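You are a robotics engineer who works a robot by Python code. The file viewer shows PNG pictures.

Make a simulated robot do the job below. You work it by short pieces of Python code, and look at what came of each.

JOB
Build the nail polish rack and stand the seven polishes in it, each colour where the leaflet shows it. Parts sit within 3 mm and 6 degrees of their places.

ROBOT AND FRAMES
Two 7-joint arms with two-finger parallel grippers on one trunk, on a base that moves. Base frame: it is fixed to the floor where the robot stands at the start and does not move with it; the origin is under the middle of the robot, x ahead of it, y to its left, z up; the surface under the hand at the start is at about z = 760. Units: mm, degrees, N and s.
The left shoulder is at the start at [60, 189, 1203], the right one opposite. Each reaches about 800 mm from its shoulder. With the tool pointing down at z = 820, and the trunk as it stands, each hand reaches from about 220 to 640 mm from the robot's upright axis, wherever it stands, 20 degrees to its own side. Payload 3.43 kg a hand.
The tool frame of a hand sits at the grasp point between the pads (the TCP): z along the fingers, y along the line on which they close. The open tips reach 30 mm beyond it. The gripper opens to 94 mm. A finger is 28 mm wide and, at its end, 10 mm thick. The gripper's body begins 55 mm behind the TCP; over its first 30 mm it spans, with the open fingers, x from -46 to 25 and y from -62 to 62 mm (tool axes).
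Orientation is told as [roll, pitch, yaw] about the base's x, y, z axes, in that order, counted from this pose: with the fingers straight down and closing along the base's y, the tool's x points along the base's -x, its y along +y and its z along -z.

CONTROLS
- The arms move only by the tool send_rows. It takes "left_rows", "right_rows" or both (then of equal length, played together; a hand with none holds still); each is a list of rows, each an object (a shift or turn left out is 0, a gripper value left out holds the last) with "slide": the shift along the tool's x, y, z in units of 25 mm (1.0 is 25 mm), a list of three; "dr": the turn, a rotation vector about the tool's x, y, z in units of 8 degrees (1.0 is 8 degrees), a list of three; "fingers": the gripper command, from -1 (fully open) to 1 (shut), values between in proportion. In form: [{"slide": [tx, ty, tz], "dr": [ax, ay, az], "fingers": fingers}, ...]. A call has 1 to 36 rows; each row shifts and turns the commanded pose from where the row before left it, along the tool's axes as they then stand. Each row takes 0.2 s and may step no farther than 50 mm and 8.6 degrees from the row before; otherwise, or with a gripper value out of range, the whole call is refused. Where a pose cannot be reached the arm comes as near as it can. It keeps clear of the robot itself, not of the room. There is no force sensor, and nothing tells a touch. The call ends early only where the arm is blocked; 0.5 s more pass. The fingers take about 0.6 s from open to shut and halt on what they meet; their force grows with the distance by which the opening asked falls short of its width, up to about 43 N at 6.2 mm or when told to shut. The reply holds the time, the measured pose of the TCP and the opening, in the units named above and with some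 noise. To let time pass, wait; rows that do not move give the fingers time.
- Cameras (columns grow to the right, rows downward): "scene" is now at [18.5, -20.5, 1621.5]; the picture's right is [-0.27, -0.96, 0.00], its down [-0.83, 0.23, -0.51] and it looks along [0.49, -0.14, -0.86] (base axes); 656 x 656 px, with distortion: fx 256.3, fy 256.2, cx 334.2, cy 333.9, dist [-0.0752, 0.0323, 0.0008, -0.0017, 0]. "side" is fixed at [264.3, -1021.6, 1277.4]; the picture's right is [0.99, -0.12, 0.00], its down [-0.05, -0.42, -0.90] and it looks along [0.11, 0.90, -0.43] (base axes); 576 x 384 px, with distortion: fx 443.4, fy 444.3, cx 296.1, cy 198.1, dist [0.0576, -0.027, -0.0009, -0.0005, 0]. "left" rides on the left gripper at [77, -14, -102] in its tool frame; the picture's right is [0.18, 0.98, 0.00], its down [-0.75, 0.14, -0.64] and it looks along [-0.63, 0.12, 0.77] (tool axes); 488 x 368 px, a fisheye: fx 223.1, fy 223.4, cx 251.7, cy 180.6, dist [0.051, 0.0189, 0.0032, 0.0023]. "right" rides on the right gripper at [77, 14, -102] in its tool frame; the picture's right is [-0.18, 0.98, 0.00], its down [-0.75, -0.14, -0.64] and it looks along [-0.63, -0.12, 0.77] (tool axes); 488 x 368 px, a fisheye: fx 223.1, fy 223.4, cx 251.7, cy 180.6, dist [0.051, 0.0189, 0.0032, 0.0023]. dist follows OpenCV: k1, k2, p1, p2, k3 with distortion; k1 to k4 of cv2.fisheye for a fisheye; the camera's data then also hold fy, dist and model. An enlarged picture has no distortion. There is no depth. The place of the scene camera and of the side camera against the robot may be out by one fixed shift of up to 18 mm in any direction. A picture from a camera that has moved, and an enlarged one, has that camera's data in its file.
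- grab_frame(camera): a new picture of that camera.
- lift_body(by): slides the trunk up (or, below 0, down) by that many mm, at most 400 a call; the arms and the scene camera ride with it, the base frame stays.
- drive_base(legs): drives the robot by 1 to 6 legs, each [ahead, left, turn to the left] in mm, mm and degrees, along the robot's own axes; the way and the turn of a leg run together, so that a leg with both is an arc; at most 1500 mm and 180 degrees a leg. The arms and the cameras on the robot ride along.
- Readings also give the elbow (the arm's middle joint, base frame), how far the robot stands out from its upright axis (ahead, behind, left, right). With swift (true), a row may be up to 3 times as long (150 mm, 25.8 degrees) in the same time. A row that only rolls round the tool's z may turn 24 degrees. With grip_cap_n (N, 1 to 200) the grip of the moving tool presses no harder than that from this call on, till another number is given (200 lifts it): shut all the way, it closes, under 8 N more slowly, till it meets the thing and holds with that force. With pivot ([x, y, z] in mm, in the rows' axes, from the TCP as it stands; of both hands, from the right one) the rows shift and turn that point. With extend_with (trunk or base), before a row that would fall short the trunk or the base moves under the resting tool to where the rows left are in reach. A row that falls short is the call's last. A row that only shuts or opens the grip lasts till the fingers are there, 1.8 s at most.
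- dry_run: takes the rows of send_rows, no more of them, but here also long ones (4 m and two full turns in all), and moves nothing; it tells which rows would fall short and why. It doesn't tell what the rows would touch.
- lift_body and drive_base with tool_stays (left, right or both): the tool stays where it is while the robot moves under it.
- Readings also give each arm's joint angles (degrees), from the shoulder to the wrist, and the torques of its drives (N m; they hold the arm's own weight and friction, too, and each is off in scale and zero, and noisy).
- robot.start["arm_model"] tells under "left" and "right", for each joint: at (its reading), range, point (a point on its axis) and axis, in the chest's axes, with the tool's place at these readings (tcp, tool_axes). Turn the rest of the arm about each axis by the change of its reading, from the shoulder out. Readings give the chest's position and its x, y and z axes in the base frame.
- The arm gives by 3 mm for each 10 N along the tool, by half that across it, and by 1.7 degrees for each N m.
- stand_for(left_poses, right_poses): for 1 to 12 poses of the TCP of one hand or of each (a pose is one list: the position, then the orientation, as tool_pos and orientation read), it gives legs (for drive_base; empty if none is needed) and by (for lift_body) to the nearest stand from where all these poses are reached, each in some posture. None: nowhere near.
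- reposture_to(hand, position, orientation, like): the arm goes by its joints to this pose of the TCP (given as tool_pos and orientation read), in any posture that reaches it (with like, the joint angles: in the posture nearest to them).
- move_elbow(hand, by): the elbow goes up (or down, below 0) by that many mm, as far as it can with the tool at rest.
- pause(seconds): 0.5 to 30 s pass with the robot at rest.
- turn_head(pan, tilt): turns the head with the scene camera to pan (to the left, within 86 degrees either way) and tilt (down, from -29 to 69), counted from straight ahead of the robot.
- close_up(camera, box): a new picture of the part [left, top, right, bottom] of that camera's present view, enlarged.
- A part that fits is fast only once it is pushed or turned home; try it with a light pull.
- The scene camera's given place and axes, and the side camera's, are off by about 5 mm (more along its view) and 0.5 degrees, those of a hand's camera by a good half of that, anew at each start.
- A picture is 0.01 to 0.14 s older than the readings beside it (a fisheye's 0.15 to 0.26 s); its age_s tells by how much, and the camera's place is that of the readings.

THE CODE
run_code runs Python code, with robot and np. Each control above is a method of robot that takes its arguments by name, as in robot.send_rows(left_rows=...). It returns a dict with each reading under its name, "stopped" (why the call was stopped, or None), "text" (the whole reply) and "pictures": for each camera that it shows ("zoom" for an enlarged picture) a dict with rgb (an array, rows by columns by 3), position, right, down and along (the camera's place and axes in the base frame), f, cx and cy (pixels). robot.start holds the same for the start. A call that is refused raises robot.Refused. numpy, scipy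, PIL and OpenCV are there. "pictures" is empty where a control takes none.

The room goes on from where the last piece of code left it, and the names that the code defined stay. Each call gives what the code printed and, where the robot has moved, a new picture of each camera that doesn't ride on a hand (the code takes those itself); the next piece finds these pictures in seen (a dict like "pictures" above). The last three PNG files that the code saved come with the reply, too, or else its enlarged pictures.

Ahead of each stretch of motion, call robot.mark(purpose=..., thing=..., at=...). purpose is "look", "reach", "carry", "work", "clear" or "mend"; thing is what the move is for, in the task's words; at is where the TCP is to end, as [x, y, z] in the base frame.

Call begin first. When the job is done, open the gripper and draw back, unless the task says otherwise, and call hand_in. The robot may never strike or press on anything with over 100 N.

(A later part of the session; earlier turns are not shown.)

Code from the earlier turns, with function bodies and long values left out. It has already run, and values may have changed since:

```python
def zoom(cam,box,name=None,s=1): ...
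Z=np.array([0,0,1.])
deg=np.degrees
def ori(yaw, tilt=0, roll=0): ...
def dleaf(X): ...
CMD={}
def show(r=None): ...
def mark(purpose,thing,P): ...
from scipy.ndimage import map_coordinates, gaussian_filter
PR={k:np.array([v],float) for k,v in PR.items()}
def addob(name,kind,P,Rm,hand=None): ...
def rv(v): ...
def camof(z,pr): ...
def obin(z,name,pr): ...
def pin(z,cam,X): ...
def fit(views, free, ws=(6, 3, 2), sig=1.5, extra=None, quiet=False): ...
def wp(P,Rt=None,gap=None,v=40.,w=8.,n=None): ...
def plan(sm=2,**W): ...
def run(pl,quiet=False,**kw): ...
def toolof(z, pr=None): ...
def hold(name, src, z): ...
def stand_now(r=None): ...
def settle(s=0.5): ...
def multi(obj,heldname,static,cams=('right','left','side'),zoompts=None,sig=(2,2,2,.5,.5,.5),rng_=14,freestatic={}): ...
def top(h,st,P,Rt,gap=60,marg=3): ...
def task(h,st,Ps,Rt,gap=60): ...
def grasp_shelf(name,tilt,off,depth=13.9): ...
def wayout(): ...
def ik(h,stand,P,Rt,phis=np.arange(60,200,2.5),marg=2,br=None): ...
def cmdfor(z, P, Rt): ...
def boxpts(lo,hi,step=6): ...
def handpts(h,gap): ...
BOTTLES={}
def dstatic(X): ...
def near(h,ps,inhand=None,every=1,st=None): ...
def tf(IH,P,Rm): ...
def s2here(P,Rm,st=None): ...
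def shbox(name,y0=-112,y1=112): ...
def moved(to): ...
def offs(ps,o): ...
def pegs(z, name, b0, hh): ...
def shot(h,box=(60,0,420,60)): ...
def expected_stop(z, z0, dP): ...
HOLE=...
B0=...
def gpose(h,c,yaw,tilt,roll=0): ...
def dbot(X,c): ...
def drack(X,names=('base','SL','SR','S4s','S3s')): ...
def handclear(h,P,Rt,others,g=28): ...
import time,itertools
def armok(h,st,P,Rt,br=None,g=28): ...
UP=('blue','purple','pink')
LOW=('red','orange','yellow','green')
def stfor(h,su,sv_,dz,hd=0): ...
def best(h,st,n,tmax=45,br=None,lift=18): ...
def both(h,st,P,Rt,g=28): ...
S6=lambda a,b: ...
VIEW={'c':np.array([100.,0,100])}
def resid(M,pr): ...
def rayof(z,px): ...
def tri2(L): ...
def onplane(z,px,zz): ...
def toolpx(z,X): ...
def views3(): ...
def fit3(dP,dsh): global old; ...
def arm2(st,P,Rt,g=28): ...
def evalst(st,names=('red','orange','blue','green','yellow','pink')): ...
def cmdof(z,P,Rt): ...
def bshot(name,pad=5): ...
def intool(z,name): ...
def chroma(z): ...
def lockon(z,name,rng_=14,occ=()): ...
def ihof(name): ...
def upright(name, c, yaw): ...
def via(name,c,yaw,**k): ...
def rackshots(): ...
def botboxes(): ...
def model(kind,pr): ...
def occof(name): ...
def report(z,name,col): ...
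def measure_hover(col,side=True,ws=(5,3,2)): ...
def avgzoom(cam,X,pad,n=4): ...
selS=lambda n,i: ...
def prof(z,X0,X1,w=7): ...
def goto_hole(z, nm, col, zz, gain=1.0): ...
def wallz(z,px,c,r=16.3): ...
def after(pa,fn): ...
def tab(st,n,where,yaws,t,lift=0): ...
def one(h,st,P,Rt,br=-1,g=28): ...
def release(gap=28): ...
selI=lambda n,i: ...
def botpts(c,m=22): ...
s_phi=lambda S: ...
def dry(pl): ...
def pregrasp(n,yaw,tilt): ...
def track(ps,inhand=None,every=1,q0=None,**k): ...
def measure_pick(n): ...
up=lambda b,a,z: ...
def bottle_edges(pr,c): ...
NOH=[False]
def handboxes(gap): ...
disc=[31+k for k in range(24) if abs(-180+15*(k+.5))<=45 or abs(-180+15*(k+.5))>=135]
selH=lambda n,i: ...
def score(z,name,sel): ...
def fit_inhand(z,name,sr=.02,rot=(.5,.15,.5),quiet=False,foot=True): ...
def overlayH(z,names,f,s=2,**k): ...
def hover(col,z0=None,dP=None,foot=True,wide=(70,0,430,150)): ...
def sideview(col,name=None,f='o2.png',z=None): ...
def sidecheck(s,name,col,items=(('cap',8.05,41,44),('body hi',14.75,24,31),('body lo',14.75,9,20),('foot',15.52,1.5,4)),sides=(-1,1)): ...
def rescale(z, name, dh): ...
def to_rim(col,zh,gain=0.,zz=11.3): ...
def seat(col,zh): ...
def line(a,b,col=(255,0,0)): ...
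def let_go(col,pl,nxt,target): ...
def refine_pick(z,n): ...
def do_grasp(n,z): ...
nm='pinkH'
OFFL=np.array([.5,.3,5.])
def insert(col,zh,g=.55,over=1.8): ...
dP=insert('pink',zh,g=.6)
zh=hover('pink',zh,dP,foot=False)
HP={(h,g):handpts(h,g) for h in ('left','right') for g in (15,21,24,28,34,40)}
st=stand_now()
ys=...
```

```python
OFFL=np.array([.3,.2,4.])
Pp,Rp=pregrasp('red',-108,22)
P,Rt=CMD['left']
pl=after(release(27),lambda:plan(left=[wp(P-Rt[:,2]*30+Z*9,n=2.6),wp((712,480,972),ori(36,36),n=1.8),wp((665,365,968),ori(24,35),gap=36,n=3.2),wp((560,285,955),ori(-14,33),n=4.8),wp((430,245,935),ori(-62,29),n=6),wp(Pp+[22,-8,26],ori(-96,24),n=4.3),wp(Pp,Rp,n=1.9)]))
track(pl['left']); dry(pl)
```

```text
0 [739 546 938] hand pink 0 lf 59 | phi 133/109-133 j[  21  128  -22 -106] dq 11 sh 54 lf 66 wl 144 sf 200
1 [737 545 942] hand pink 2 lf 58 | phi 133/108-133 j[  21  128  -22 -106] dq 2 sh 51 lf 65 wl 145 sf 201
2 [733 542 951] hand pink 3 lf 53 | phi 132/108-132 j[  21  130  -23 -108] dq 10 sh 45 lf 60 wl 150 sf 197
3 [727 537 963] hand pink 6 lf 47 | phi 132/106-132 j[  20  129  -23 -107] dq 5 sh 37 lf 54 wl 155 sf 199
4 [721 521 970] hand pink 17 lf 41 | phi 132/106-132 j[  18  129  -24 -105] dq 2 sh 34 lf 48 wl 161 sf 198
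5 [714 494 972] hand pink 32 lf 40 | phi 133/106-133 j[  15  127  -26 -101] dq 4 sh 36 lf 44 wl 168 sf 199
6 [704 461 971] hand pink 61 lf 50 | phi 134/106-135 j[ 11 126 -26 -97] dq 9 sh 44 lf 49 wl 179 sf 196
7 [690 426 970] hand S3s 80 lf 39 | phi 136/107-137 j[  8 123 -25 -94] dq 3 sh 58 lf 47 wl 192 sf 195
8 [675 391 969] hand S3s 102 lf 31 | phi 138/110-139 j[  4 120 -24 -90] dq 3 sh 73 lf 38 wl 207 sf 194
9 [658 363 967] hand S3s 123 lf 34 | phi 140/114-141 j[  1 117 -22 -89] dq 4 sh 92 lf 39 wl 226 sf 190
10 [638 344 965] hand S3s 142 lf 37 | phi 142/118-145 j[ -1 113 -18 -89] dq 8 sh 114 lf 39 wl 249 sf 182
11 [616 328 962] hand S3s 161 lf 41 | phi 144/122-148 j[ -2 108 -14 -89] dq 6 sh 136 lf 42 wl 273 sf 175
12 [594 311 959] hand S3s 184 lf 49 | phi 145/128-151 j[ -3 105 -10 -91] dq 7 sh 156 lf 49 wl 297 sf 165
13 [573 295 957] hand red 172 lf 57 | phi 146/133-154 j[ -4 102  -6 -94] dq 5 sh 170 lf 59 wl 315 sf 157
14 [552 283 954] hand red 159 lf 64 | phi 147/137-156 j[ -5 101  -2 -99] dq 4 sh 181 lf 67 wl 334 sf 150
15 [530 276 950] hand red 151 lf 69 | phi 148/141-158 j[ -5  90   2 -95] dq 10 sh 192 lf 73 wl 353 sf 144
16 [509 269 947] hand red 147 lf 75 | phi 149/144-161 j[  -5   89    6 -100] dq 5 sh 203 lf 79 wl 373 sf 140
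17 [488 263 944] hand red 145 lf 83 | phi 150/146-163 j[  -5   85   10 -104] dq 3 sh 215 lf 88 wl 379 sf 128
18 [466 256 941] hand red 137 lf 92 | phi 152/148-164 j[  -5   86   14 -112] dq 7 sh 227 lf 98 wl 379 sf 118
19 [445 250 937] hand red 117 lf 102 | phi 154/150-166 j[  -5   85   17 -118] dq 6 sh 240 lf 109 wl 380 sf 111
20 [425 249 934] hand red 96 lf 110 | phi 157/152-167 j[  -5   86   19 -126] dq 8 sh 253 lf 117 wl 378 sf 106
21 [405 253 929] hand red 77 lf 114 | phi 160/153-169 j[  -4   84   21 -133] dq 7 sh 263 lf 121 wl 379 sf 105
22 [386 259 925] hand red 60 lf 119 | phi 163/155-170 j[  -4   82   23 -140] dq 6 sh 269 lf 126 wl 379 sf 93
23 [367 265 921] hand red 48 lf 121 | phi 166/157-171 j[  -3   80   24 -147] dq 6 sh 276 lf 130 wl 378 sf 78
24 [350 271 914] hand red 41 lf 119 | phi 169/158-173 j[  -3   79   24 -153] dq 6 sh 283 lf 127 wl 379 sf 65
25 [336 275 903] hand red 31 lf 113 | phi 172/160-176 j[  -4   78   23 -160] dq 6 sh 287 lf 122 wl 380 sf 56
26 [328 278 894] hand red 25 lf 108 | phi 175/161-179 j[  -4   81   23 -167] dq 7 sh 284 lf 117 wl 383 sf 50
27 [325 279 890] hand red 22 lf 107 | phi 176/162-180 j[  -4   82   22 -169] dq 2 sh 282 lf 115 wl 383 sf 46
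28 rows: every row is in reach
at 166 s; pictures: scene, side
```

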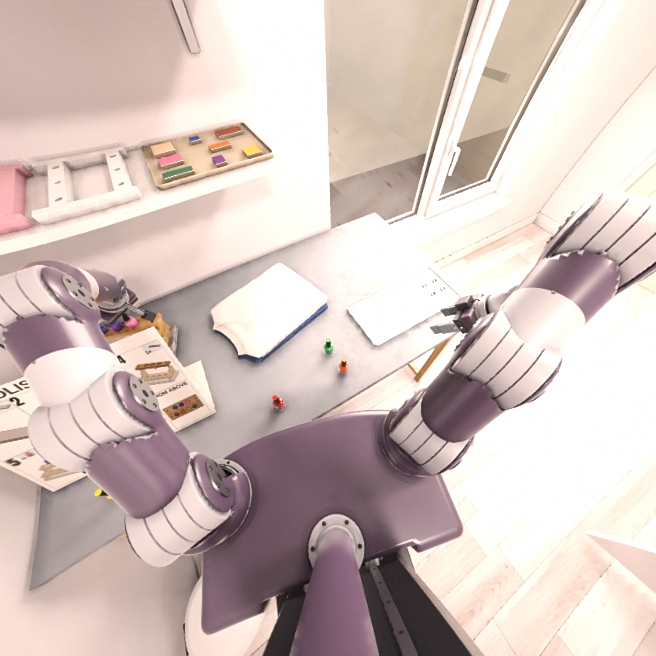

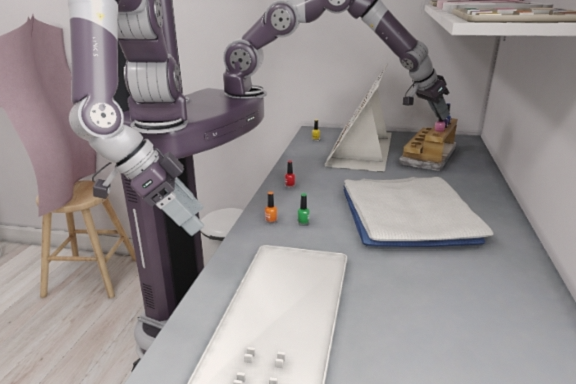

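```python
pl=after(release(27),lambda:plan(left=[wp(P-Rt[:,2]*30+Z*9,n=2.6),wp((714,480,972),ori(37,37),n=1.8),wp((668,360,966),ori(30,39),gap=36,n=3.3),wp((560,280,955),ori(8,42),n=3.5),wp((470,250,945),ori(-32,41),n=5),wp((390,250,930),ori(-74,33),n=5.3),wp(Pp+[16,-8,24],ori(-99,25),n=3.3),wp(Pp,Rp,n=1.7)]))
track(pl['left'][6:])
Pg,Rg=gpose('left',B0['red'],-108,22); dry({'left':pl['left']+[(Pg+OFFL,Rg,30),(Pg+OFFL-Z*8,Rg@rv((0,0,8)),30),(Pg+OFFL-Z*8,Rg@rv((0,0,16)),30),(Pg+OFFL-Z*8,Rg@rv((0,0,24)),30)]})
```

```text
0 [706 461 971] hand pink 60 lf 50 | phi 132/107-135 j[ 11 126 -29 -96] dq 15 sh 46 lf 55 wl 175 sf 187
1 [693 426 969] hand S3s 78 lf 37 | phi 134/107-137 j[  6 121 -29 -89] dq 6 sh 60 lf 47 wl 188 sf 185
2 [679 390 967] hand S3s 101 lf 36 | phi 136/110-139 j[  2 117 -30 -83] dq 6 sh 76 lf 41 wl 201 sf 184
3 [660 359 965] hand S3s 125 lf 47 | phi 138/115-143 j[ -2 113 -29 -77] dq 5 sh 100 lf 48 wl 221 sf 177
4 [633 334 962] hand S3s 150 lf 53 | phi 140/121-147 j[ -6 107 -28 -73] dq 10 sh 132 lf 54 wl 249 sf 161
5 [603 312 959] hand S3s 178 lf 61 | phi 142/126-152 j[-10 100 -26 -68] dq 9 sh 157 lf 61 wl 281 sf 144
6 [574 291 956] hand red 158 lf 75 | phi 143/135-157 j[-13  95 -24 -65] dq 9 sh 182 lf 75 wl 312 sf 126
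7 [550 277 954] hand red 140 lf 85 | phi 144/141-161 j[-15  88 -22 -62] dq 7 sh 206 lf 86 wl 339 sf 114
8 [532 271 952] hand red 127 lf 90 | phi 146/146-164 j[-15  74 -17 -54] dq 13 sh 220 lf 92 wl 356 sf 111
9 [514 265 950] hand red 117 lf 92 | phi 150/150-167 j[-14  48 -15 -34] dq 26 sh 229 lf 96 wl 368 sf 116
10 [497 259 948] hand red 111 lf 95 | phi 153/153-170 j[-13  21 -15 -14] dq 27 sh 237 lf 100 wl 368 sf 110
11 [479 253 946] hand red 109 lf 99 | phi 161/155-172 j[-12  -2 -22   1] dq 22 sh 245 lf 104 wl 379 sf 104
12 [463 250 944] hand red 111 lf 102 | phi 168/157-173 j[-10 -14 -28   4] dq 17 sh 252 lf 107 wl 378 sf 93
13 [448 250 941] hand red 117 lf 104 | phi 172/158-173 j[ -8 -25 -31   4] dq 13 sh 257 lf 109 wl 377 sf 88
14 [433 250 938] hand red 113 lf 106 | phi 173/158-173 j[ -6 -35 -31   5] dq 10 sh 262 lf 112 wl 377 sf 86
15 [418 250 935] hand red 97 lf 110 | phi 173/158-173 j[ -4 -47 -31   8] dq 11 sh 268 lf 116 wl 378 sf 87
16 [403 250 933] hand red 82 lf 114 | phi 173/158-173 j[ -3 -57 -30  10] dq 10 sh 275 lf 121 wl 379 sf 90
17 [389 252 929] hand red 68 lf 118 | phi 173/158-173 j[ -2 -67 -29  12] dq 10 sh 281 lf 125 wl 379 sf 91
18 [374 257 925] hand red 55 lf 122 | phi 173/158-173 j[ -2 -76 -28  13] dq 9 sh 281 lf 129 wl 379 sf 81
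19 [359 263 920] hand red 46 lf 121 | phi 173/159-173 j[ -2 -85 -27  14] dq 8 sh 283 lf 129 wl 379 sf 71
20 [346 269 914] hand red 40 lf 118 | phi 174/159-174 j[ -2 -91 -25  13] dq 6 sh 285 lf 126 wl 379 sf 62
21 [334 275 904] hand red 31 lf 113 | phi 176/160-176 j[ -3 -93 -24  10] dq 3 sh 288 lf 121 wl 380 sf 55
22 [327 278 894] hand red 25 lf 108 | phi 179/162-179 j[ -4 -90 -22   3] dq 7 sh 284 lf 117 wl 383 sf 49
23 [325 279 890] hand red 22 lf 107 | phi 180/162-180 j[ -4 -89 -22   0] dq 2 sh 282 lf 115 wl 383 sf 46
34 rows: every row is in reach
at 166 s; pictures: scene, side
```

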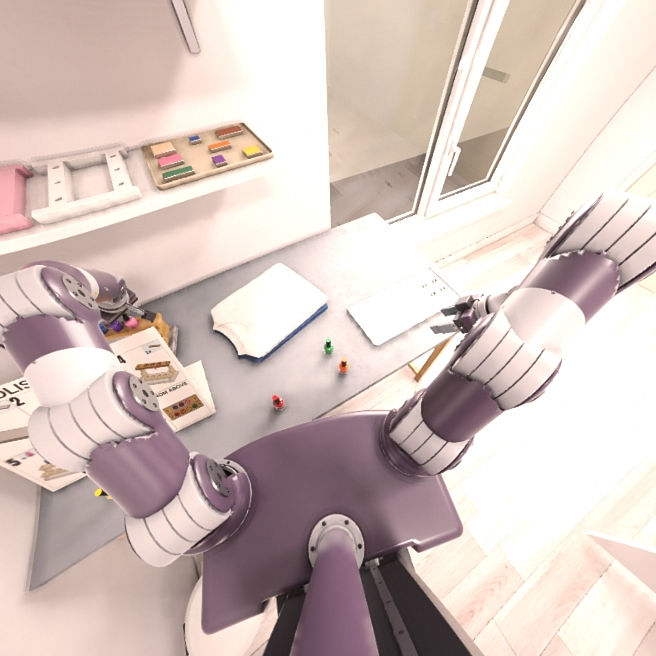

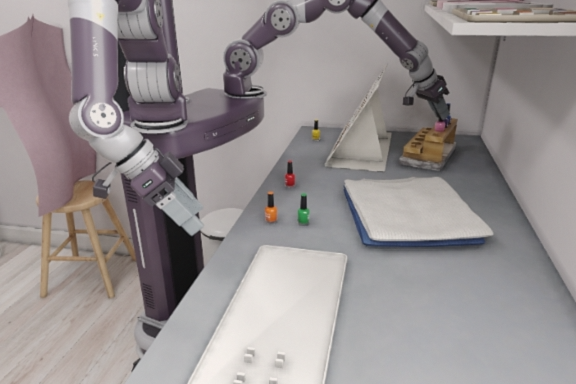

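```python
let_go('pink',pl,'red',Pg+OFFL)
zb=measure_pick('red'); refine_pick(zb,'red')
s_=sideview('pink','pink')
```

```text
["left joints allow a turn about the tool's z of: [60.0, -300.0]"]
t 173.1 stopped None stand [  39.1  257.   -15.  -114.5]
  left [324.  280.5 888.7] gap 35.6 j [-4.2, 6.8, 33.7, 133.5, -103.0, -22.8, 15.2] phi 174.0  err [-0.9  1.1 -1.3] rot [-0.12 -0.06 -0.28]
  right [ 248.  -242.2  924.5] gap 63.0 j [60.7, 27.7, 15.2, 111.2, -127.7, -45.6, 36.5] phi 154.1  err [ 0.4 -0.4 -0.1] rot [ 0.04 -0.09 -0.  ]
["left joints allow a turn about the tool's z of: [210.0, -170.0]"]
ob.red [323.61 262.11 759.76  -0.04   0.12   0.  ] +- [0.11 0.29 0.51 0.22 0.11 0.  ]
med res [('le', 'red', 150, 0.42)]
red scale 1.01 [323.61 262.11 759.76] vs guess [ 1.84 -1.96 -0.24] tool-cmd [-0.83  0.57 -1.18]
ob.red [323.62 262.14 759.8   -0.03   0.11   0.  ] +- [0.1  0.25 0.42 0.18 0.1  0.  ]
med res [('le', 'red', 149, 0.42)]
0.999 [323.62 262.14 759.8 ]
at 174 s; pictures: scene, side, o1.png, o2.png
```

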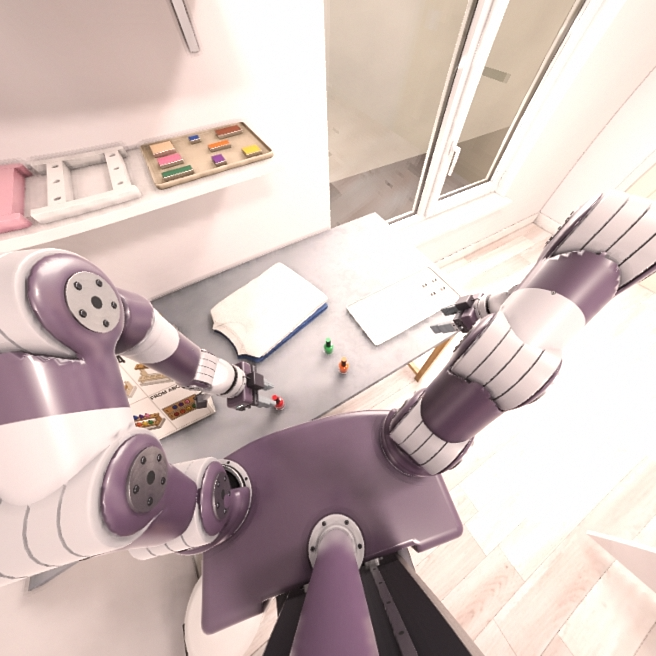

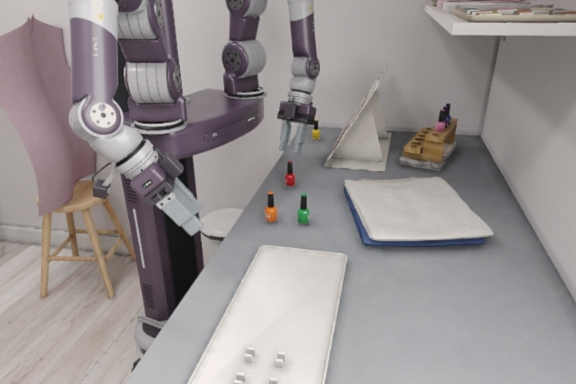

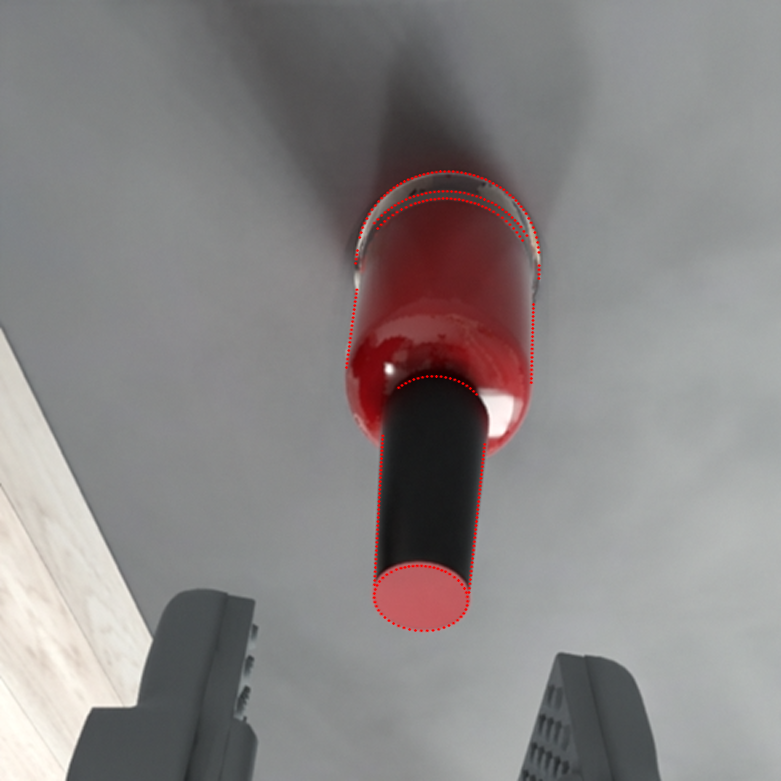

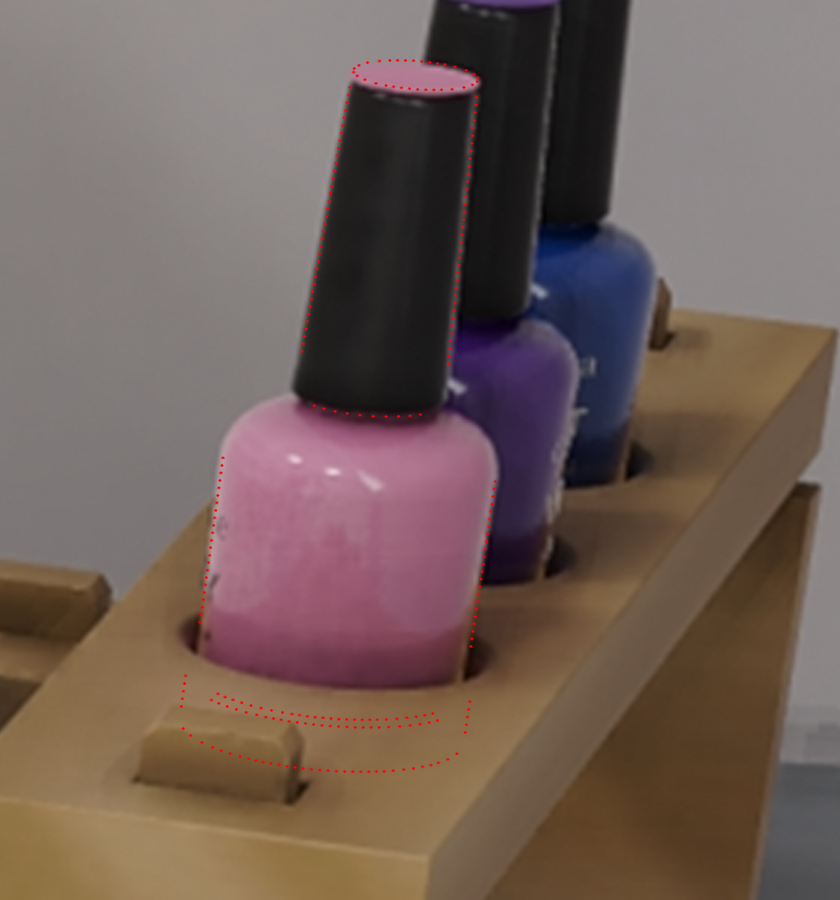

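```python
zg=do_grasp('red',zb)
```

```text
t 176.6 stopped None stand [  39.1  257.   -15.  -114.4]
  left [324.5 269.4 844.6] gap 14.0 j [-7.0, 8.3, 48.4, 121.8, -90.0, -22.0, 4.0] phi 178.5  err [-0.4  0.4  0. ] rot [ 0.15  0.15 -0.3 ]
  right [ 247.9 -242.2  924.6] gap 63.0 j [60.7, 27.7, 15.2, 111.2, -127.7, -45.6, 36.5] phi 154.1  err [ 0.4 -0.4  0. ] rot [ 0.04 -0.09 -0.  ]
["left joints allow a turn about the tool's z of: [210.0, -190.0]"]
redH in hand [24.85  1.88 80.13] [ 20.69  15.21 106.64]
(np.float64(109.52822116967846), 0, 0)
ob.redH [24.24  1.89 82.79  0.29 -0.01 -0.12] +- [0.16 0.13 0.38 0.3  0.15 0.47]
med res [('le', 'redH', 60, 0.6), ('le', 'redH', 13, 0.21)]
cap in tool [-0.53  2.42 21.63] [-0.38  0.01 -0.93]
at 177 s; pictures: scene, side, o1.png
```

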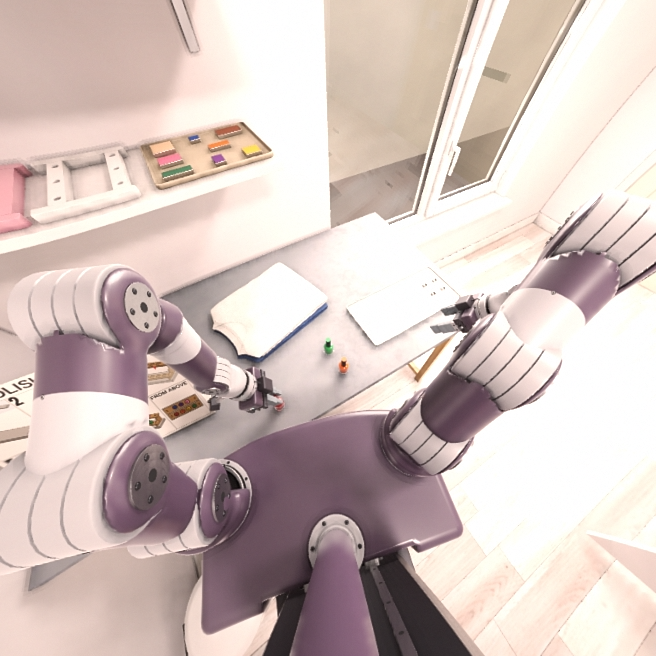

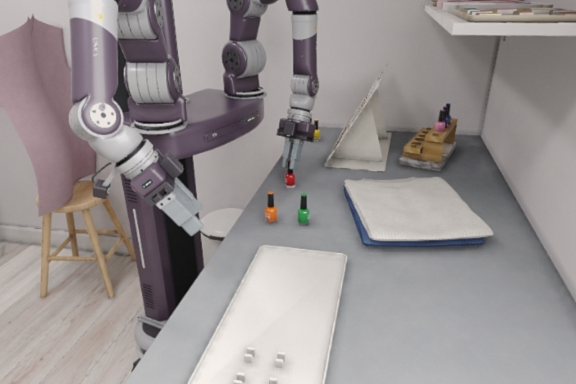

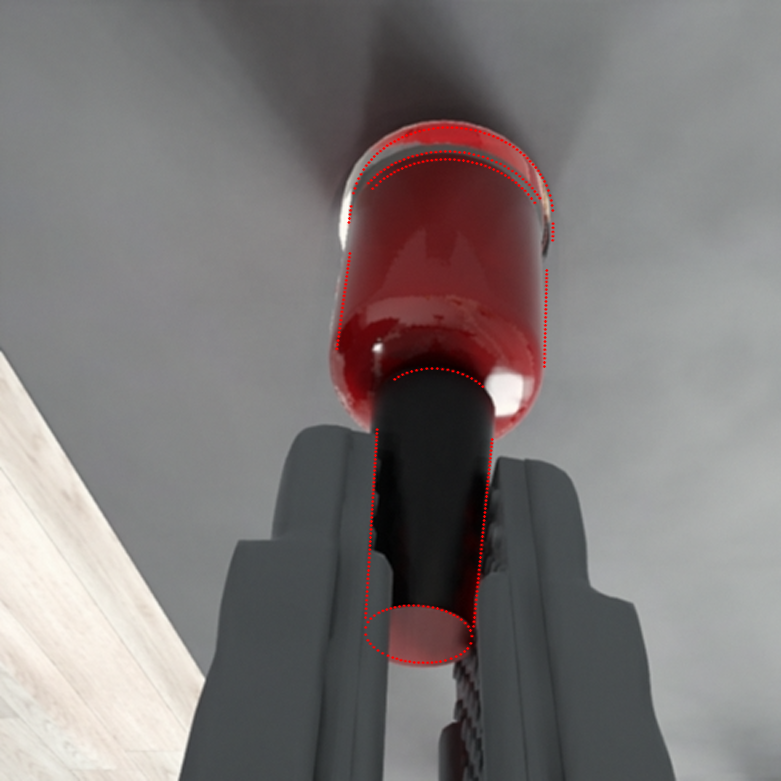

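```python
def search_inhand(z,name,sel=None,R=(2.,2.,4.)):
    sel=sel or selH
    cam=camof(z,PR); P,Rm=obin(z,name,PR); VIEW['c']=Rm.T@(cam[0]-P); E=model('bot',PR)[0]
    idx=[i for i in range(len(E)) if sel(name,i)]; X=[];D=[];wts=[]
    for i in idx:
        ts=np.linspace(.1,.9,8) if i in(2,3) else [.5]
        for t in ts: X.append(E[i,0]*(1-t)+E[i,1]*t); D.append(E[i,1]-E[i,0]); wts.append(2. if (i in disc or i>=68) else .5 if (20<=i<31 or 57<=i<68) else 1.)
    X=np.array(X); D=np.array(D); wts=np.array(wts); Xw=X@Rm.T+P
    p=pin(z,cam,Xw)[0]; d=pin(z,cam,Xw+1e-3*D@Rm.T)[0]-p; n=np.c_[-d[:,1],d[:,0]]/np.linalg.norm(d,axis=1)[:,None]
    er=P+Rm[:,2]*38-cam[0]; er/=np.linalg.norm(er); el=np.cross(Rm[:,2],er); el/=np.linalg.norm(el); ev=np.cross(er,el)
    G=np.array(list(itertools.product(np.arange(-R[0],R[0]+.01,.25),np.arange(-R[1],R[1]+.01,.2),np.arange(-R[2],R[2]+.01,.4))))
    lev=(66-X[:,2])/66
    Q=Xw[None]+G[:,0,None,None]*lev[None,:,None]*el+G[:,1,None,None]*ev+G[:,2,None,None]*er
    uv=pin(z,cam,Q.reshape(-1,3))[0].reshape(len(G),-1,2)
    f=lambda U:np.stack([map_coordinates(a,[U[...,1],U[...,0]],order=1) for a in z['_g']],-1)
    sc=(np.sqrt(np.linalg.norm(f(uv+n)-f(uv-n),axis=-1))*wts).sum(1)/wts.sum(); g=G[sc.argmax()]
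    Pn=P+g[0]*el+g[1]*ev+g[2]*er; Rn=rv(deg(np.cross(el,Rm[:,2]))*g[0]/66)@Rm
    Pt,Rt=toolof(z); addob(name,'bot',Rt.T@(Pn-Pt),Rt.T@Rn,hand='left'); return g
def fit_inhand(z,name,sr=.02,rot=(.3,.15,.3),quiet=False):
    g=search_inhand(z,name,R=(2,2,4) if sr>.01 else (.75,.8,2)); NOH[0]=True
    try: fit([(z,[name],(),selH),(z,[name],(),lambda n,i:i in disc or i>=68)],{'ob.'+name:([1,1,1]+list(rot),None)},ws=(2,2),quiet=quiet)
    finally: NOH[0]=False
    return g
nm='redH'; hold(nm,'red',zg); print(fit_inhand(zg,nm)); print(*intool(zg,nm)); overlayH(zg,[nm],'o1.png',s=1.8)
```

```text
redH in hand [24.85  1.88 80.13] [ 20.69  15.21 106.64]
ob.redH [25.67  0.7  79.93  0.1  -0.04 -0.04] +- [0.08 0.09 0.25 0.22 0.14 0.29]
med res [('le', 'redH', 123, 0.42), ('le', 'redH', 23, 0.59)]
[-1.  -0.8 -0.4]
[ 1.03  1.99 18.73] [-0.37  0.02 -0.93]
at 177 s; pictures: o1.png
```

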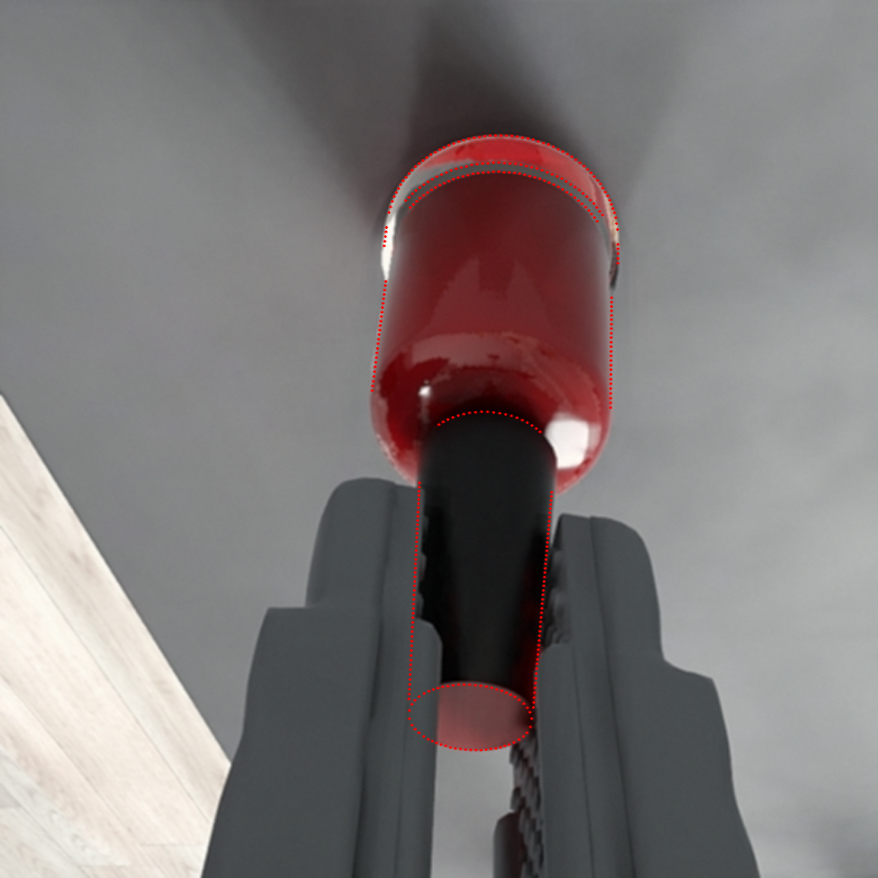

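```python
OFFL=np.array([.3,.2,4.])
W=[wp(CMD['left'][0]+[1,-1,28],n=1.6),via(nm,(395,240,838),-82,n=3.4),via(nm,(500,235,852),-42,n=5),via(nm,(585,285,852),-4,n=4.8),via(nm,(645,375,848),34,n=4.8),via(nm,up(-36,-125,843),58,n=3.6),via(nm,up(-35,-40,840),58,n=2.5),via(nm,up(-33,45,834),48,n=2.6),via(nm,HOLE['red']+Z*15.5,45,n=1.8)]
pl=plan(left=W); q1=track(pl['left'],ihof(nm)); dry({'left':pl['left']+[(pl['left'][-1][0]+[3,3,-19],)+pl['left'][-1][1:]]})
```

```text
0 [325 269 849] hand orange 181 lf 90 | bot orange 186 lf 159 cl 125 z 761 | phi 180/164-188 j[ -7 -86 -22   0] dq 6 sh 258 lf 98 wl 386 sf 50
1 [326 268 861] hand orange 183 lf 96 | bot orange 186 lf 160 cl 124 z 773 | phi 181/163-185 j[ -7 -83 -22  -3] dq 11 sh 266 lf 104 wl 386 sf 52
2 [335 265 878] hand green 185 lf 102 | bot orange 183 lf 162 cl 115 z 789 | phi 180/161-181 j[ -7 -82 -22   0] dq 14 sh 274 lf 111 wl 386 sf 60
3 [351 259 893] hand green 179 lf 109 | bot green 176 lf 164 cl 98 z 805 | phi 176/158-176 j[ -7 -84 -21  10] dq 9 sh 280 lf 117 wl 382 sf 72
4 [370 253 908] hand green 175 lf 116 | bot green 168 lf 167 cl 79 z 820 | phi 171/155-171 j[ -8 -89 -20  23] dq 13 sh 273 lf 124 wl 379 sf 87
5 [389 248 921] hand green 173 lf 122 | bot green 163 lf 170 cl 65 z 833 | phi 167/151-167 j[ -9 -92 -18  34] dq 11 sh 261 lf 130 wl 377 sf 104
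6 [409 245 928] hand green 169 lf 126 | bot green 162 lf 170 cl 53 z 840 | phi 164/149-164 j[ -9 -94 -16  44] dq 10 sh 250 lf 133 wl 376 sf 115
7 [429 243 931] hand green 169 lf 119 | bot green 163 lf 170 cl 44 z 843 | phi 162/146-162 j[ -9 -94 -14  53] dq 8 sh 240 lf 126 wl 377 sf 119
8 [449 241 933] hand green 172 lf 114 | bot green 168 lf 171 cl 43 z 845 | phi 160/144-160 j[ -9 -96 -12  62] dq 9 sh 229 lf 121 wl 378 sf 125
9 [468 240 936] hand green 179 lf 111 | bot green 174 lf 172 cl 46 z 848 | phi 158/141-158 j[ -10 -102   -9   76] dq 13 sh 217 lf 117 wl 379 sf 134
10 [488 240 939] hand green 190 lf 108 | bot green 183 lf 171 cl 48 z 850 | phi 155/138-155 j[ -10 -122   -7  104] dq 28 sh 205 lf 113 wl 379 sf 144
11 [506 244 940] hand green 204 lf 102 | bot green 196 lf 166 cl 49 z 851 | phi 154/135-154 j[ -10 -142   -5  131] dq 26 sh 193 lf 107 wl 366 sf 155
12 [523 253 940] hand green 218 lf 94 | bot green 213 lf 156 cl 49 z 851 | phi 147/132-152 j[-9  4 11 -9] dq 146 sh 181 lf 98 wl 354 sf 166
13 [541 263 940] hand green 224 lf 86 | bot green 230 lf 146 cl 49 z 851 | phi 147/128-151 j[-8 -9 11 10] dq 19 sh 169 lf 90 wl 342 sf 173
14 [558 272 940] hand green 233 lf 81 | bot S4s 232 lf 136 cl 49 z 851 | phi 146/123-149 j[ -7 -19  13  26] dq 16 sh 155 lf 83 wl 331 sf 178
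15 [574 282 940] hand S3s 221 lf 75 | bot S4s 217 lf 125 cl 49 z 851 | phi 145/121-147 j[ -6 -26  16  39] dq 12 sh 141 lf 77 wl 320 sf 183
16 [589 297 939] hand S3s 200 lf 67 | bot S4s 198 lf 112 cl 49 z 851 | phi 144/119-145 j[ -5 -30  18  49] dq 9 sh 127 lf 67 wl 307 sf 187
17 [601 314 938] hand S3s 178 lf 56 | bot S4s 178 lf 97 cl 48 z 850 | phi 143/117-144 j[ -3 -32  21  56] dq 7 sh 115 lf 56 wl 290 sf 190
18 [614 332 937] hand S3s 156 lf 47 | bot S4s 157 lf 85 cl 47 z 849 | phi 142/115-142 j[ -2 -34  24  63] dq 6 sh 101 lf 47 wl 271 sf 195
19 [627 349 937] hand S3s 135 lf 40 | bot S4s 136 lf 77 cl 46 z 848 | phi 140/112-140 j[  0 -33  27  68] dq 4 sh 87 lf 40 wl 253 sf 196
20 [638 369 936] hand S3s 114 lf 33 | bot S3s 113 lf 71 cl 46 z 848 | phi 139/109-139 j[  2 -34  30  73] dq 14 sh 74 lf 33 wl 236 sf 201
21 [645 397 935] hand S3s 90 lf 22 | bot S3s 86 lf 65 cl 52 z 846 | phi 137/108-137 j[  5 -32  33  75] dq 12 sh 64 lf 23 wl 224 sf 198
22 [650 429 933] hand S3s 68 lf 12 | bot S4s 56 lf 65 cl 73 z 845 | phi 136/108-136 j[  8 -32  35  77] dq 3 sh 57 lf 21 wl 215 sf 198
23 [655 462 932] hand S3s 47 lf 17 | bot S4s 30 lf 68 cl 101 z 844 | phi 135/108-135 j[ 12 -32  37  79] dq 4 sh 51 lf 25 wl 207 sf 199
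24 [661 494 931] hand S3s 38 lf 24 | bot SR 17 lf 73 cl 130 z 842 | phi 133/107-133 j[ 15 -30  39  78] dq 5 sh 45 lf 32 wl 199 sf 197
25 [670 526 929] hand S3s 36 lf 32 | bot SR 16 lf 80 cl 161 z 841 | phi 131/107-131 j[ 19 -29  40  75] dq 4 sh 41 lf 40 wl 190 sf 197
26 [680 557 928] hand pink 27 lf 41 | bot S4s 21 lf 88 cl 191 z 840 | phi 129/106-129 j[ 23 -27  41  69] dq 5 sh 38 lf 49 wl 180 sf 199
27 [689 588 926] hand purple 28 lf 48 | bot S4s 19 lf 96 cl 221 z 838 | phi 127/105-127 j[ 26 -25  41  62] dq 7 sh 37 lf 57 wl 171 sf 200
28 [698 618 924] hand purple 28 lf 55 | bot S4s 17 lf 104 cl 251 z 836 | phi 125/108-125 j[ 30 -22  40  53] dq 9 sh 38 lf 64 wl 164 sf 203
29 [706 645 922] hand blue 23 lf 60 | bot S4s 14 lf 112 cl 277 z 833 | phi 122/109-122 j[ 32 -19  41  44] dq 9 sh 40 lf 66 wl 157 sf 203
30 [713 663 918] hand blue 25 lf 62 | bot S4s 10 lf 117 cl 295 z 829 | phi 120/108-120 j[ 34 -16  42  38] dq 6 sh 43 lf 67 wl 152 sf 205
31 [716 672 914] hand S3s 23 lf 63 | bot S4s 7 lf 119 cl 303 z 826 | phi 119/108-119 j[ 35 -15  42  34] dq 3 sh 46 lf 69 wl 149 sf 206
32 [718 676 913] hand S3s 22 lf 64 | bot S4s 5 lf 120 cl 306 z 825 | phi 118/107-118 j[ 36 -14  43  33] dq 7 sh 48 lf 69 wl 146 sf 205
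34 rows: left hand would fall short: row 14, 15, 16, 17, 18, 19, 20, 21, 22, 23, 24, 25, 26 (row 14: joint 5 at its end (1 is at the shoulder); short by 20.0 mm and 8.0 degrees; another posture of the arm reaches the last pose; with extend_with the robot looks for a place from which the rows are in reach)
at 177 s; pictures: scene, side
```

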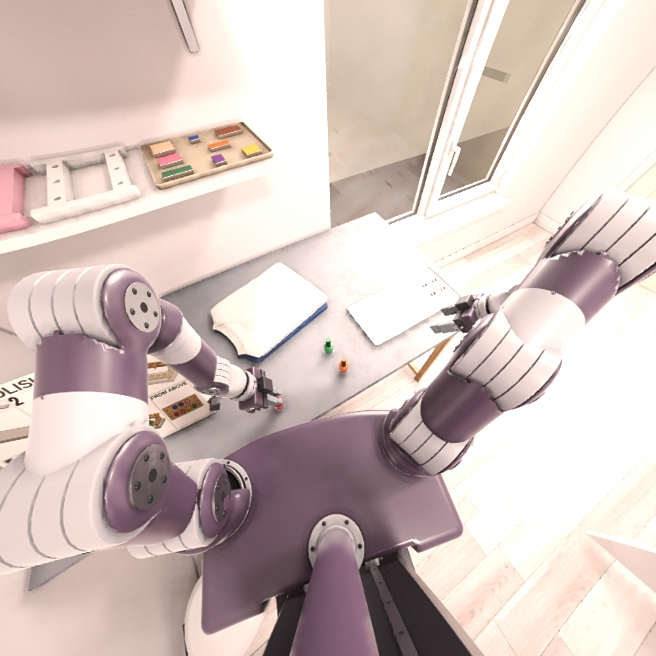

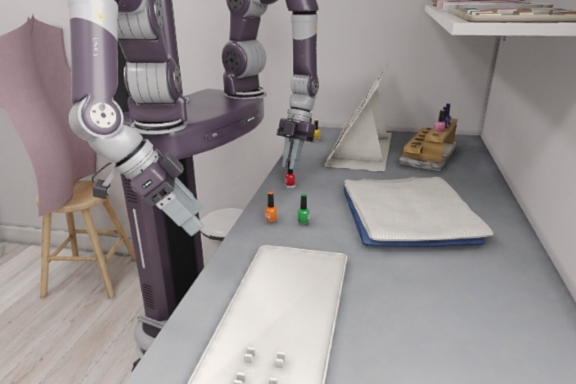

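```python
W=[wp(CMD['left'][0]+[1,-1,28],n=1.6),via(nm,(375,245,835),-72,n=4.3),via(nm,(440,235,850),-30,n=5.1),via(nm,(545,265,852),14,n=5.3),via(nm,(660,365,848),48,n=4.2),via(nm,(672,485,844),62,n=3.2),via(nm,up(-33,-40,840),59,n=2.4),via(nm,up(-33,45,834),48,n=2.6),via(nm,HOLE['red']+Z*15.5,45,n=1.8)]
pl=plan(left=W); q1=track(pl['left'][4:],ihof(nm)); dry({'left':pl['left']+[(pl['left'][-1][0]+[3,3,-19],)+pl['left'][-1][1:]]})
```

```text
0 [350 258 900] hand green 181 lf 130 | bot green 176 lf 166 cl 98 z 811 | phi 173/160-176 j[ -9 -81 -20  17] dq 24 sh 293 lf 139 wl 379 sf 65
1 [361 254 911] hand green 180 lf 137 | bot green 171 lf 168 cl 88 z 823 | phi 172/158-173 j[-10 -72 -18  18] dq 9 sh 294 lf 144 wl 375 sf 73
2 [372 251 920] hand green 176 lf 136 | bot green 168 lf 170 cl 80 z 832 | phi 170/156-170 j[-12 -66 -16  22] dq 5 sh 292 lf 143 wl 371 sf 72
3 [383 248 926] hand green 171 lf 134 | bot green 165 lf 170 cl 71 z 837 | phi 168/155-168 j[-14 -60 -13  26] dq 6 sh 288 lf 142 wl 369 sf 67
4 [395 245 929] hand green 168 lf 132 | bot green 163 lf 170 cl 62 z 840 | phi 166/153-167 j[-15 -53 -10  28] dq 7 sh 279 lf 140 wl 370 sf 65
5 [408 242 931] hand green 167 lf 132 | bot green 163 lf 170 cl 55 z 843 | phi 164/152-165 j[-17 -42  -7  27] dq 10 sh 272 lf 139 wl 368 sf 68
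6 [420 239 934] hand green 168 lf 133 | bot green 163 lf 171 cl 50 z 846 | phi 160/150-164 j[-18 -35  -2  29] dq 10 sh 265 lf 139 wl 370 sf 74
7 [433 238 937] hand green 172 lf 133 | bot green 165 lf 171 cl 48 z 849 | phi 155/147-162 j[-19 -33   4  35] dq 11 sh 257 lf 139 wl 371 sf 84
8 [450 240 938] hand green 181 lf 130 | bot green 172 lf 168 cl 48 z 850 | phi 151/144-160 j[-19 -34   9  43] dq 8 sh 248 lf 135 wl 373 sf 98
9 [470 245 938] hand green 190 lf 124 | bot green 183 lf 163 cl 48 z 850 | phi 149/141-157 j[-18 -37  13  53] dq 9 sh 237 lf 128 wl 373 sf 117
10 [489 249 939] hand green 195 lf 116 | bot green 196 lf 157 cl 49 z 851 | phi 148/137-155 j[-17 -40  16  62] dq 9 sh 222 lf 118 wl 378 sf 138
11 [509 254 939] hand green 200 lf 109 | bot green 209 lf 152 cl 49 z 851 | phi 148/132-153 j[-16 -43  19  72] dq 9 sh 202 lf 111 wl 383 sf 161
12 [529 260 939] hand green 205 lf 103 | bot green 224 lf 145 cl 49 z 851 | phi 148/126-150 j[-15 -44  21  80] dq 14 sh 182 lf 103 wl 362 sf 180
13 [553 273 939] hand green 206 lf 92 | bot S4s 230 lf 131 cl 49 z 851 | phi 147/121-147 j[-13 -43  24  84] dq 16 sh 157 lf 91 wl 332 sf 190
14 [580 294 938] hand S3s 204 lf 74 | bot S4s 201 lf 110 cl 48 z 850 | phi 144/117-144 j[ -9 -39  28  83] dq 5 sh 128 lf 73 wl 299 sf 193
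15 [607 317 937] hand S3s 172 lf 62 | bot S4s 172 lf 94 cl 47 z 849 | phi 140/112-140 j[ -6 -35  33  83] dq 10 sh 98 lf 61 wl 266 sf 195
16 [635 340 936] hand S3s 140 lf 59 | bot S3s 141 lf 87 cl 46 z 848 | phi 136/107-136 j[ -3 -33  38  84] dq 7 sh 70 lf 60 wl 233 sf 200
17 [654 368 935] hand S3s 110 lf 55 | bot S3s 108 lf 83 cl 45 z 847 | phi 133/107-133 j[  1 -31  42  84] dq 5 sh 51 lf 56 wl 210 sf 203
18 [663 402 934] hand S3s 80 lf 43 | bot S3s 73 lf 79 cl 55 z 846 | phi 132/106-132 j[  5 -30  43  84] dq 3 sh 43 lf 44 wl 199 sf 204
19 [667 439 933] hand S3s 54 lf 32 | bot S3s 39 lf 80 cl 81 z 845 | phi 131/106-131 j[  9 -30  44  84] dq 4 sh 39 lf 39 wl 193 sf 201
20 [672 476 932] hand S3s 37 lf 36 | bot S3s 14 lf 83 cl 114 z 844 | phi 131/106-131 j[ 13 -30  43  83] dq 16 sh 37 lf 44 wl 187 sf 204
21 [677 513 930] hand S3s 30 lf 41 | bot SR 11 lf 87 cl 149 z 842 | phi 130/106-130 j[ 17 -29  43  78] dq 4 sh 36 lf 48 wl 181 sf 203
22 [683 551 929] hand pink 23 lf 45 | bot S3s 20 lf 92 cl 185 z 840 | phi 128/106-128 j[ 22 -27  42  71] dq 12 sh 36 lf 53 wl 176 sf 199
23 [690 585 927] hand purple 27 lf 50 | bot S4s 19 lf 98 cl 219 z 838 | phi 127/105-127 j[ 26 -25  41  63] dq 11 sh 37 lf 58 wl 170 sf 202
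24 [699 617 924] hand purple 27 lf 56 | bot S4s 17 lf 105 cl 249 z 836 | phi 124/107-124 j[ 29 -22  41  53] dq 11 sh 38 lf 65 wl 163 sf 200
25 [707 644 922] hand blue 23 lf 61 | bot S4s 14 lf 112 cl 276 z 833 | phi 122/109-122 j[ 32 -19  41  44] dq 9 sh 40 lf 66 wl 157 sf 203
26 [713 663 918] hand blue 25 lf 62 | bot S4s 10 lf 117 cl 294 z 829 | phi 120/108-120 j[ 34 -16  42  38] dq 6 sh 43 lf 67 wl 152 sf 205
27 [716 672 914] hand S3s 23 lf 63 | bot S4s 7 lf 119 cl 303 z 826 | phi 119/108-119 j[ 35 -15  42  34] dq 3 sh 46 lf 69 wl 149 sf 206
28 [718 676 913] hand S3s 22 lf 64 | bot S4s 5 lf 120 cl 306 z 825 | phi 118/107-118 j[ 36 -14  43  33] dq 7 sh 48 lf 69 wl 146 sf 205
34 rows: every row is in reach
at 177 s; pictures: scene, side
```

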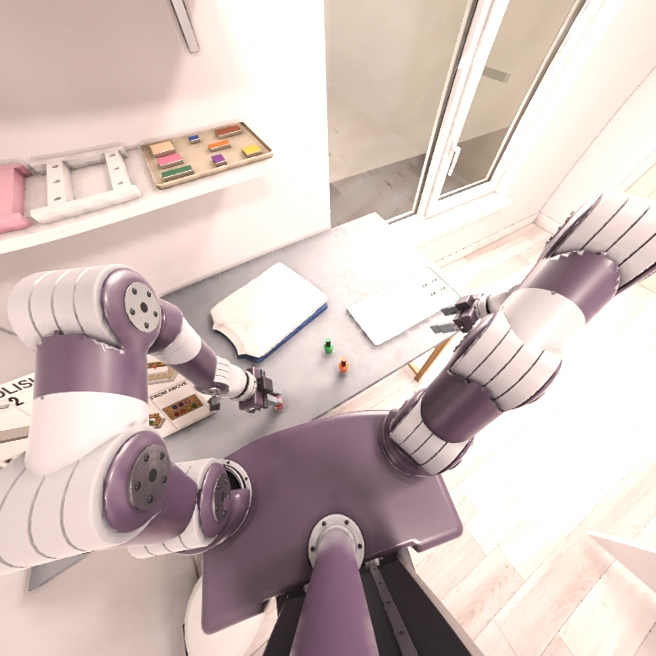

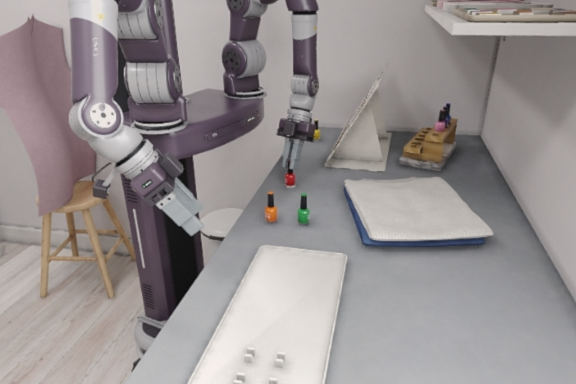

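```python
W[5]=via(nm,(666,490,844),63,n=3.3); W[6]=via(nm,up(-35,-40,840),59,n=2.3)
pl=plan(left=W); track(pl['left'][22:27],ihof(nm),q0=q1); dry(pl)
mark('carry','red polish',upright(nm,HOLE['red'],45)[0]+OFFL)
run(pl); settle()
zh=hover('red'); s_=sideview('red',nm,z=zh); sidecheck(s_,'bw','red')
```

```text
0 [661 402 934] hand S3s 81 lf 42 | bot S3s 74 lf 77 cl 55 z 846 | phi 124/107-132 j[  5 -27  50  79] dq 46 sh 44 lf 42 wl 201 sf 171
1 [663 440 933] hand S3s 55 lf 28 | bot S3s 41 lf 76 cl 82 z 845 | phi 126/107-132 j[  9 -27  48  81] dq 7 sh 41 lf 35 wl 197 sf 179
2 [666 477 932] hand S3s 38 lf 31 | bot S3s 19 lf 78 cl 115 z 844 | phi 128/106-131 j[ 13 -28  46  81] dq 11 sh 39 lf 38 wl 192 sf 188
3 [672 514 930] hand S3s 33 lf 36 | bot SR 16 lf 82 cl 150 z 842 | phi 129/106-130 j[ 18 -28  44  78] dq 11 sh 37 lf 44 wl 186 sf 195
4 [680 552 929] hand pink 26 lf 42 | bot S4s 21 lf 89 cl 186 z 840 | phi 129/106-129 j[ 22 -28  42  72] dq 15 sh 37 lf 50 wl 179 sf 201
33 rows: every row is in reach
t 184.6 stopped None stand [  41.2  257.9  -15.  -113. ]
  left [717.9 677.5 911.2] gap 14.0 j [36.0, 60.8, 5.2, 52.4, -14.1, 42.7, 32.5] phi 118.4  err [ 0.3  1.8 -1.7] rot [-0.16  0.02 -0.11]
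  right [ 247.3 -240.7  924.4] gap 63.0 j [60.7, 26.6, 17.6, 109.8, -127.8, -45.8, 36.6] phi 154.0  err [-0.2  1.1 -0.2] rot [-0.12  0.06  0.04]
["left joints allow a turn about the tool's z of: [200.0, -140.0]"]
med res [('le', 'base', 208, 0.4), ('le', 'SL', 4, 0.18), ('le', 'S4s', 347, 0.2), ('le', 'S3s', 247, 0.4), ('le', 'S4s', 189, 0.17)]
ob.redH [25.7   0.55 80.04 -0.04 -0.03  0.01] +- [0.09 0.08 0.27 0.22 0.14 0.29]
med res [('le', 'redH', 133, 0.28), ('le', 'redH', 25, 0.26)]
redH foot - hole floor (b,a,z) [ 0.67  0.84 15.13] lean [-0.29  0.4 ]
cmd - tool [-0.45 -1.08  4.2 ]
cap -1 [142 143 144 137 109  72  50  40  36  33  32]
cap 1 [ 17  20  23  33  62 106 135 140 138 138 138]
body hi -1 [141 141 140 146 155 153 142 130 118 107 101]
body hi 1 [ 62  69  85 111 132 136 131 129 129 129 128]
body lo -1 [139 137 135 134 142 155 152 134 114 101  99]
body lo 1 [ 82  94 116 135 137 130 126 126 125 124 123]
foot -1 [101 101 101 115 150 168 156 145 136 129 127]
foot 1 [113 114 114 115 115 115 115 115 115 115 116]
at 185 s; pictures: scene, side, o1.png, o2.png
```

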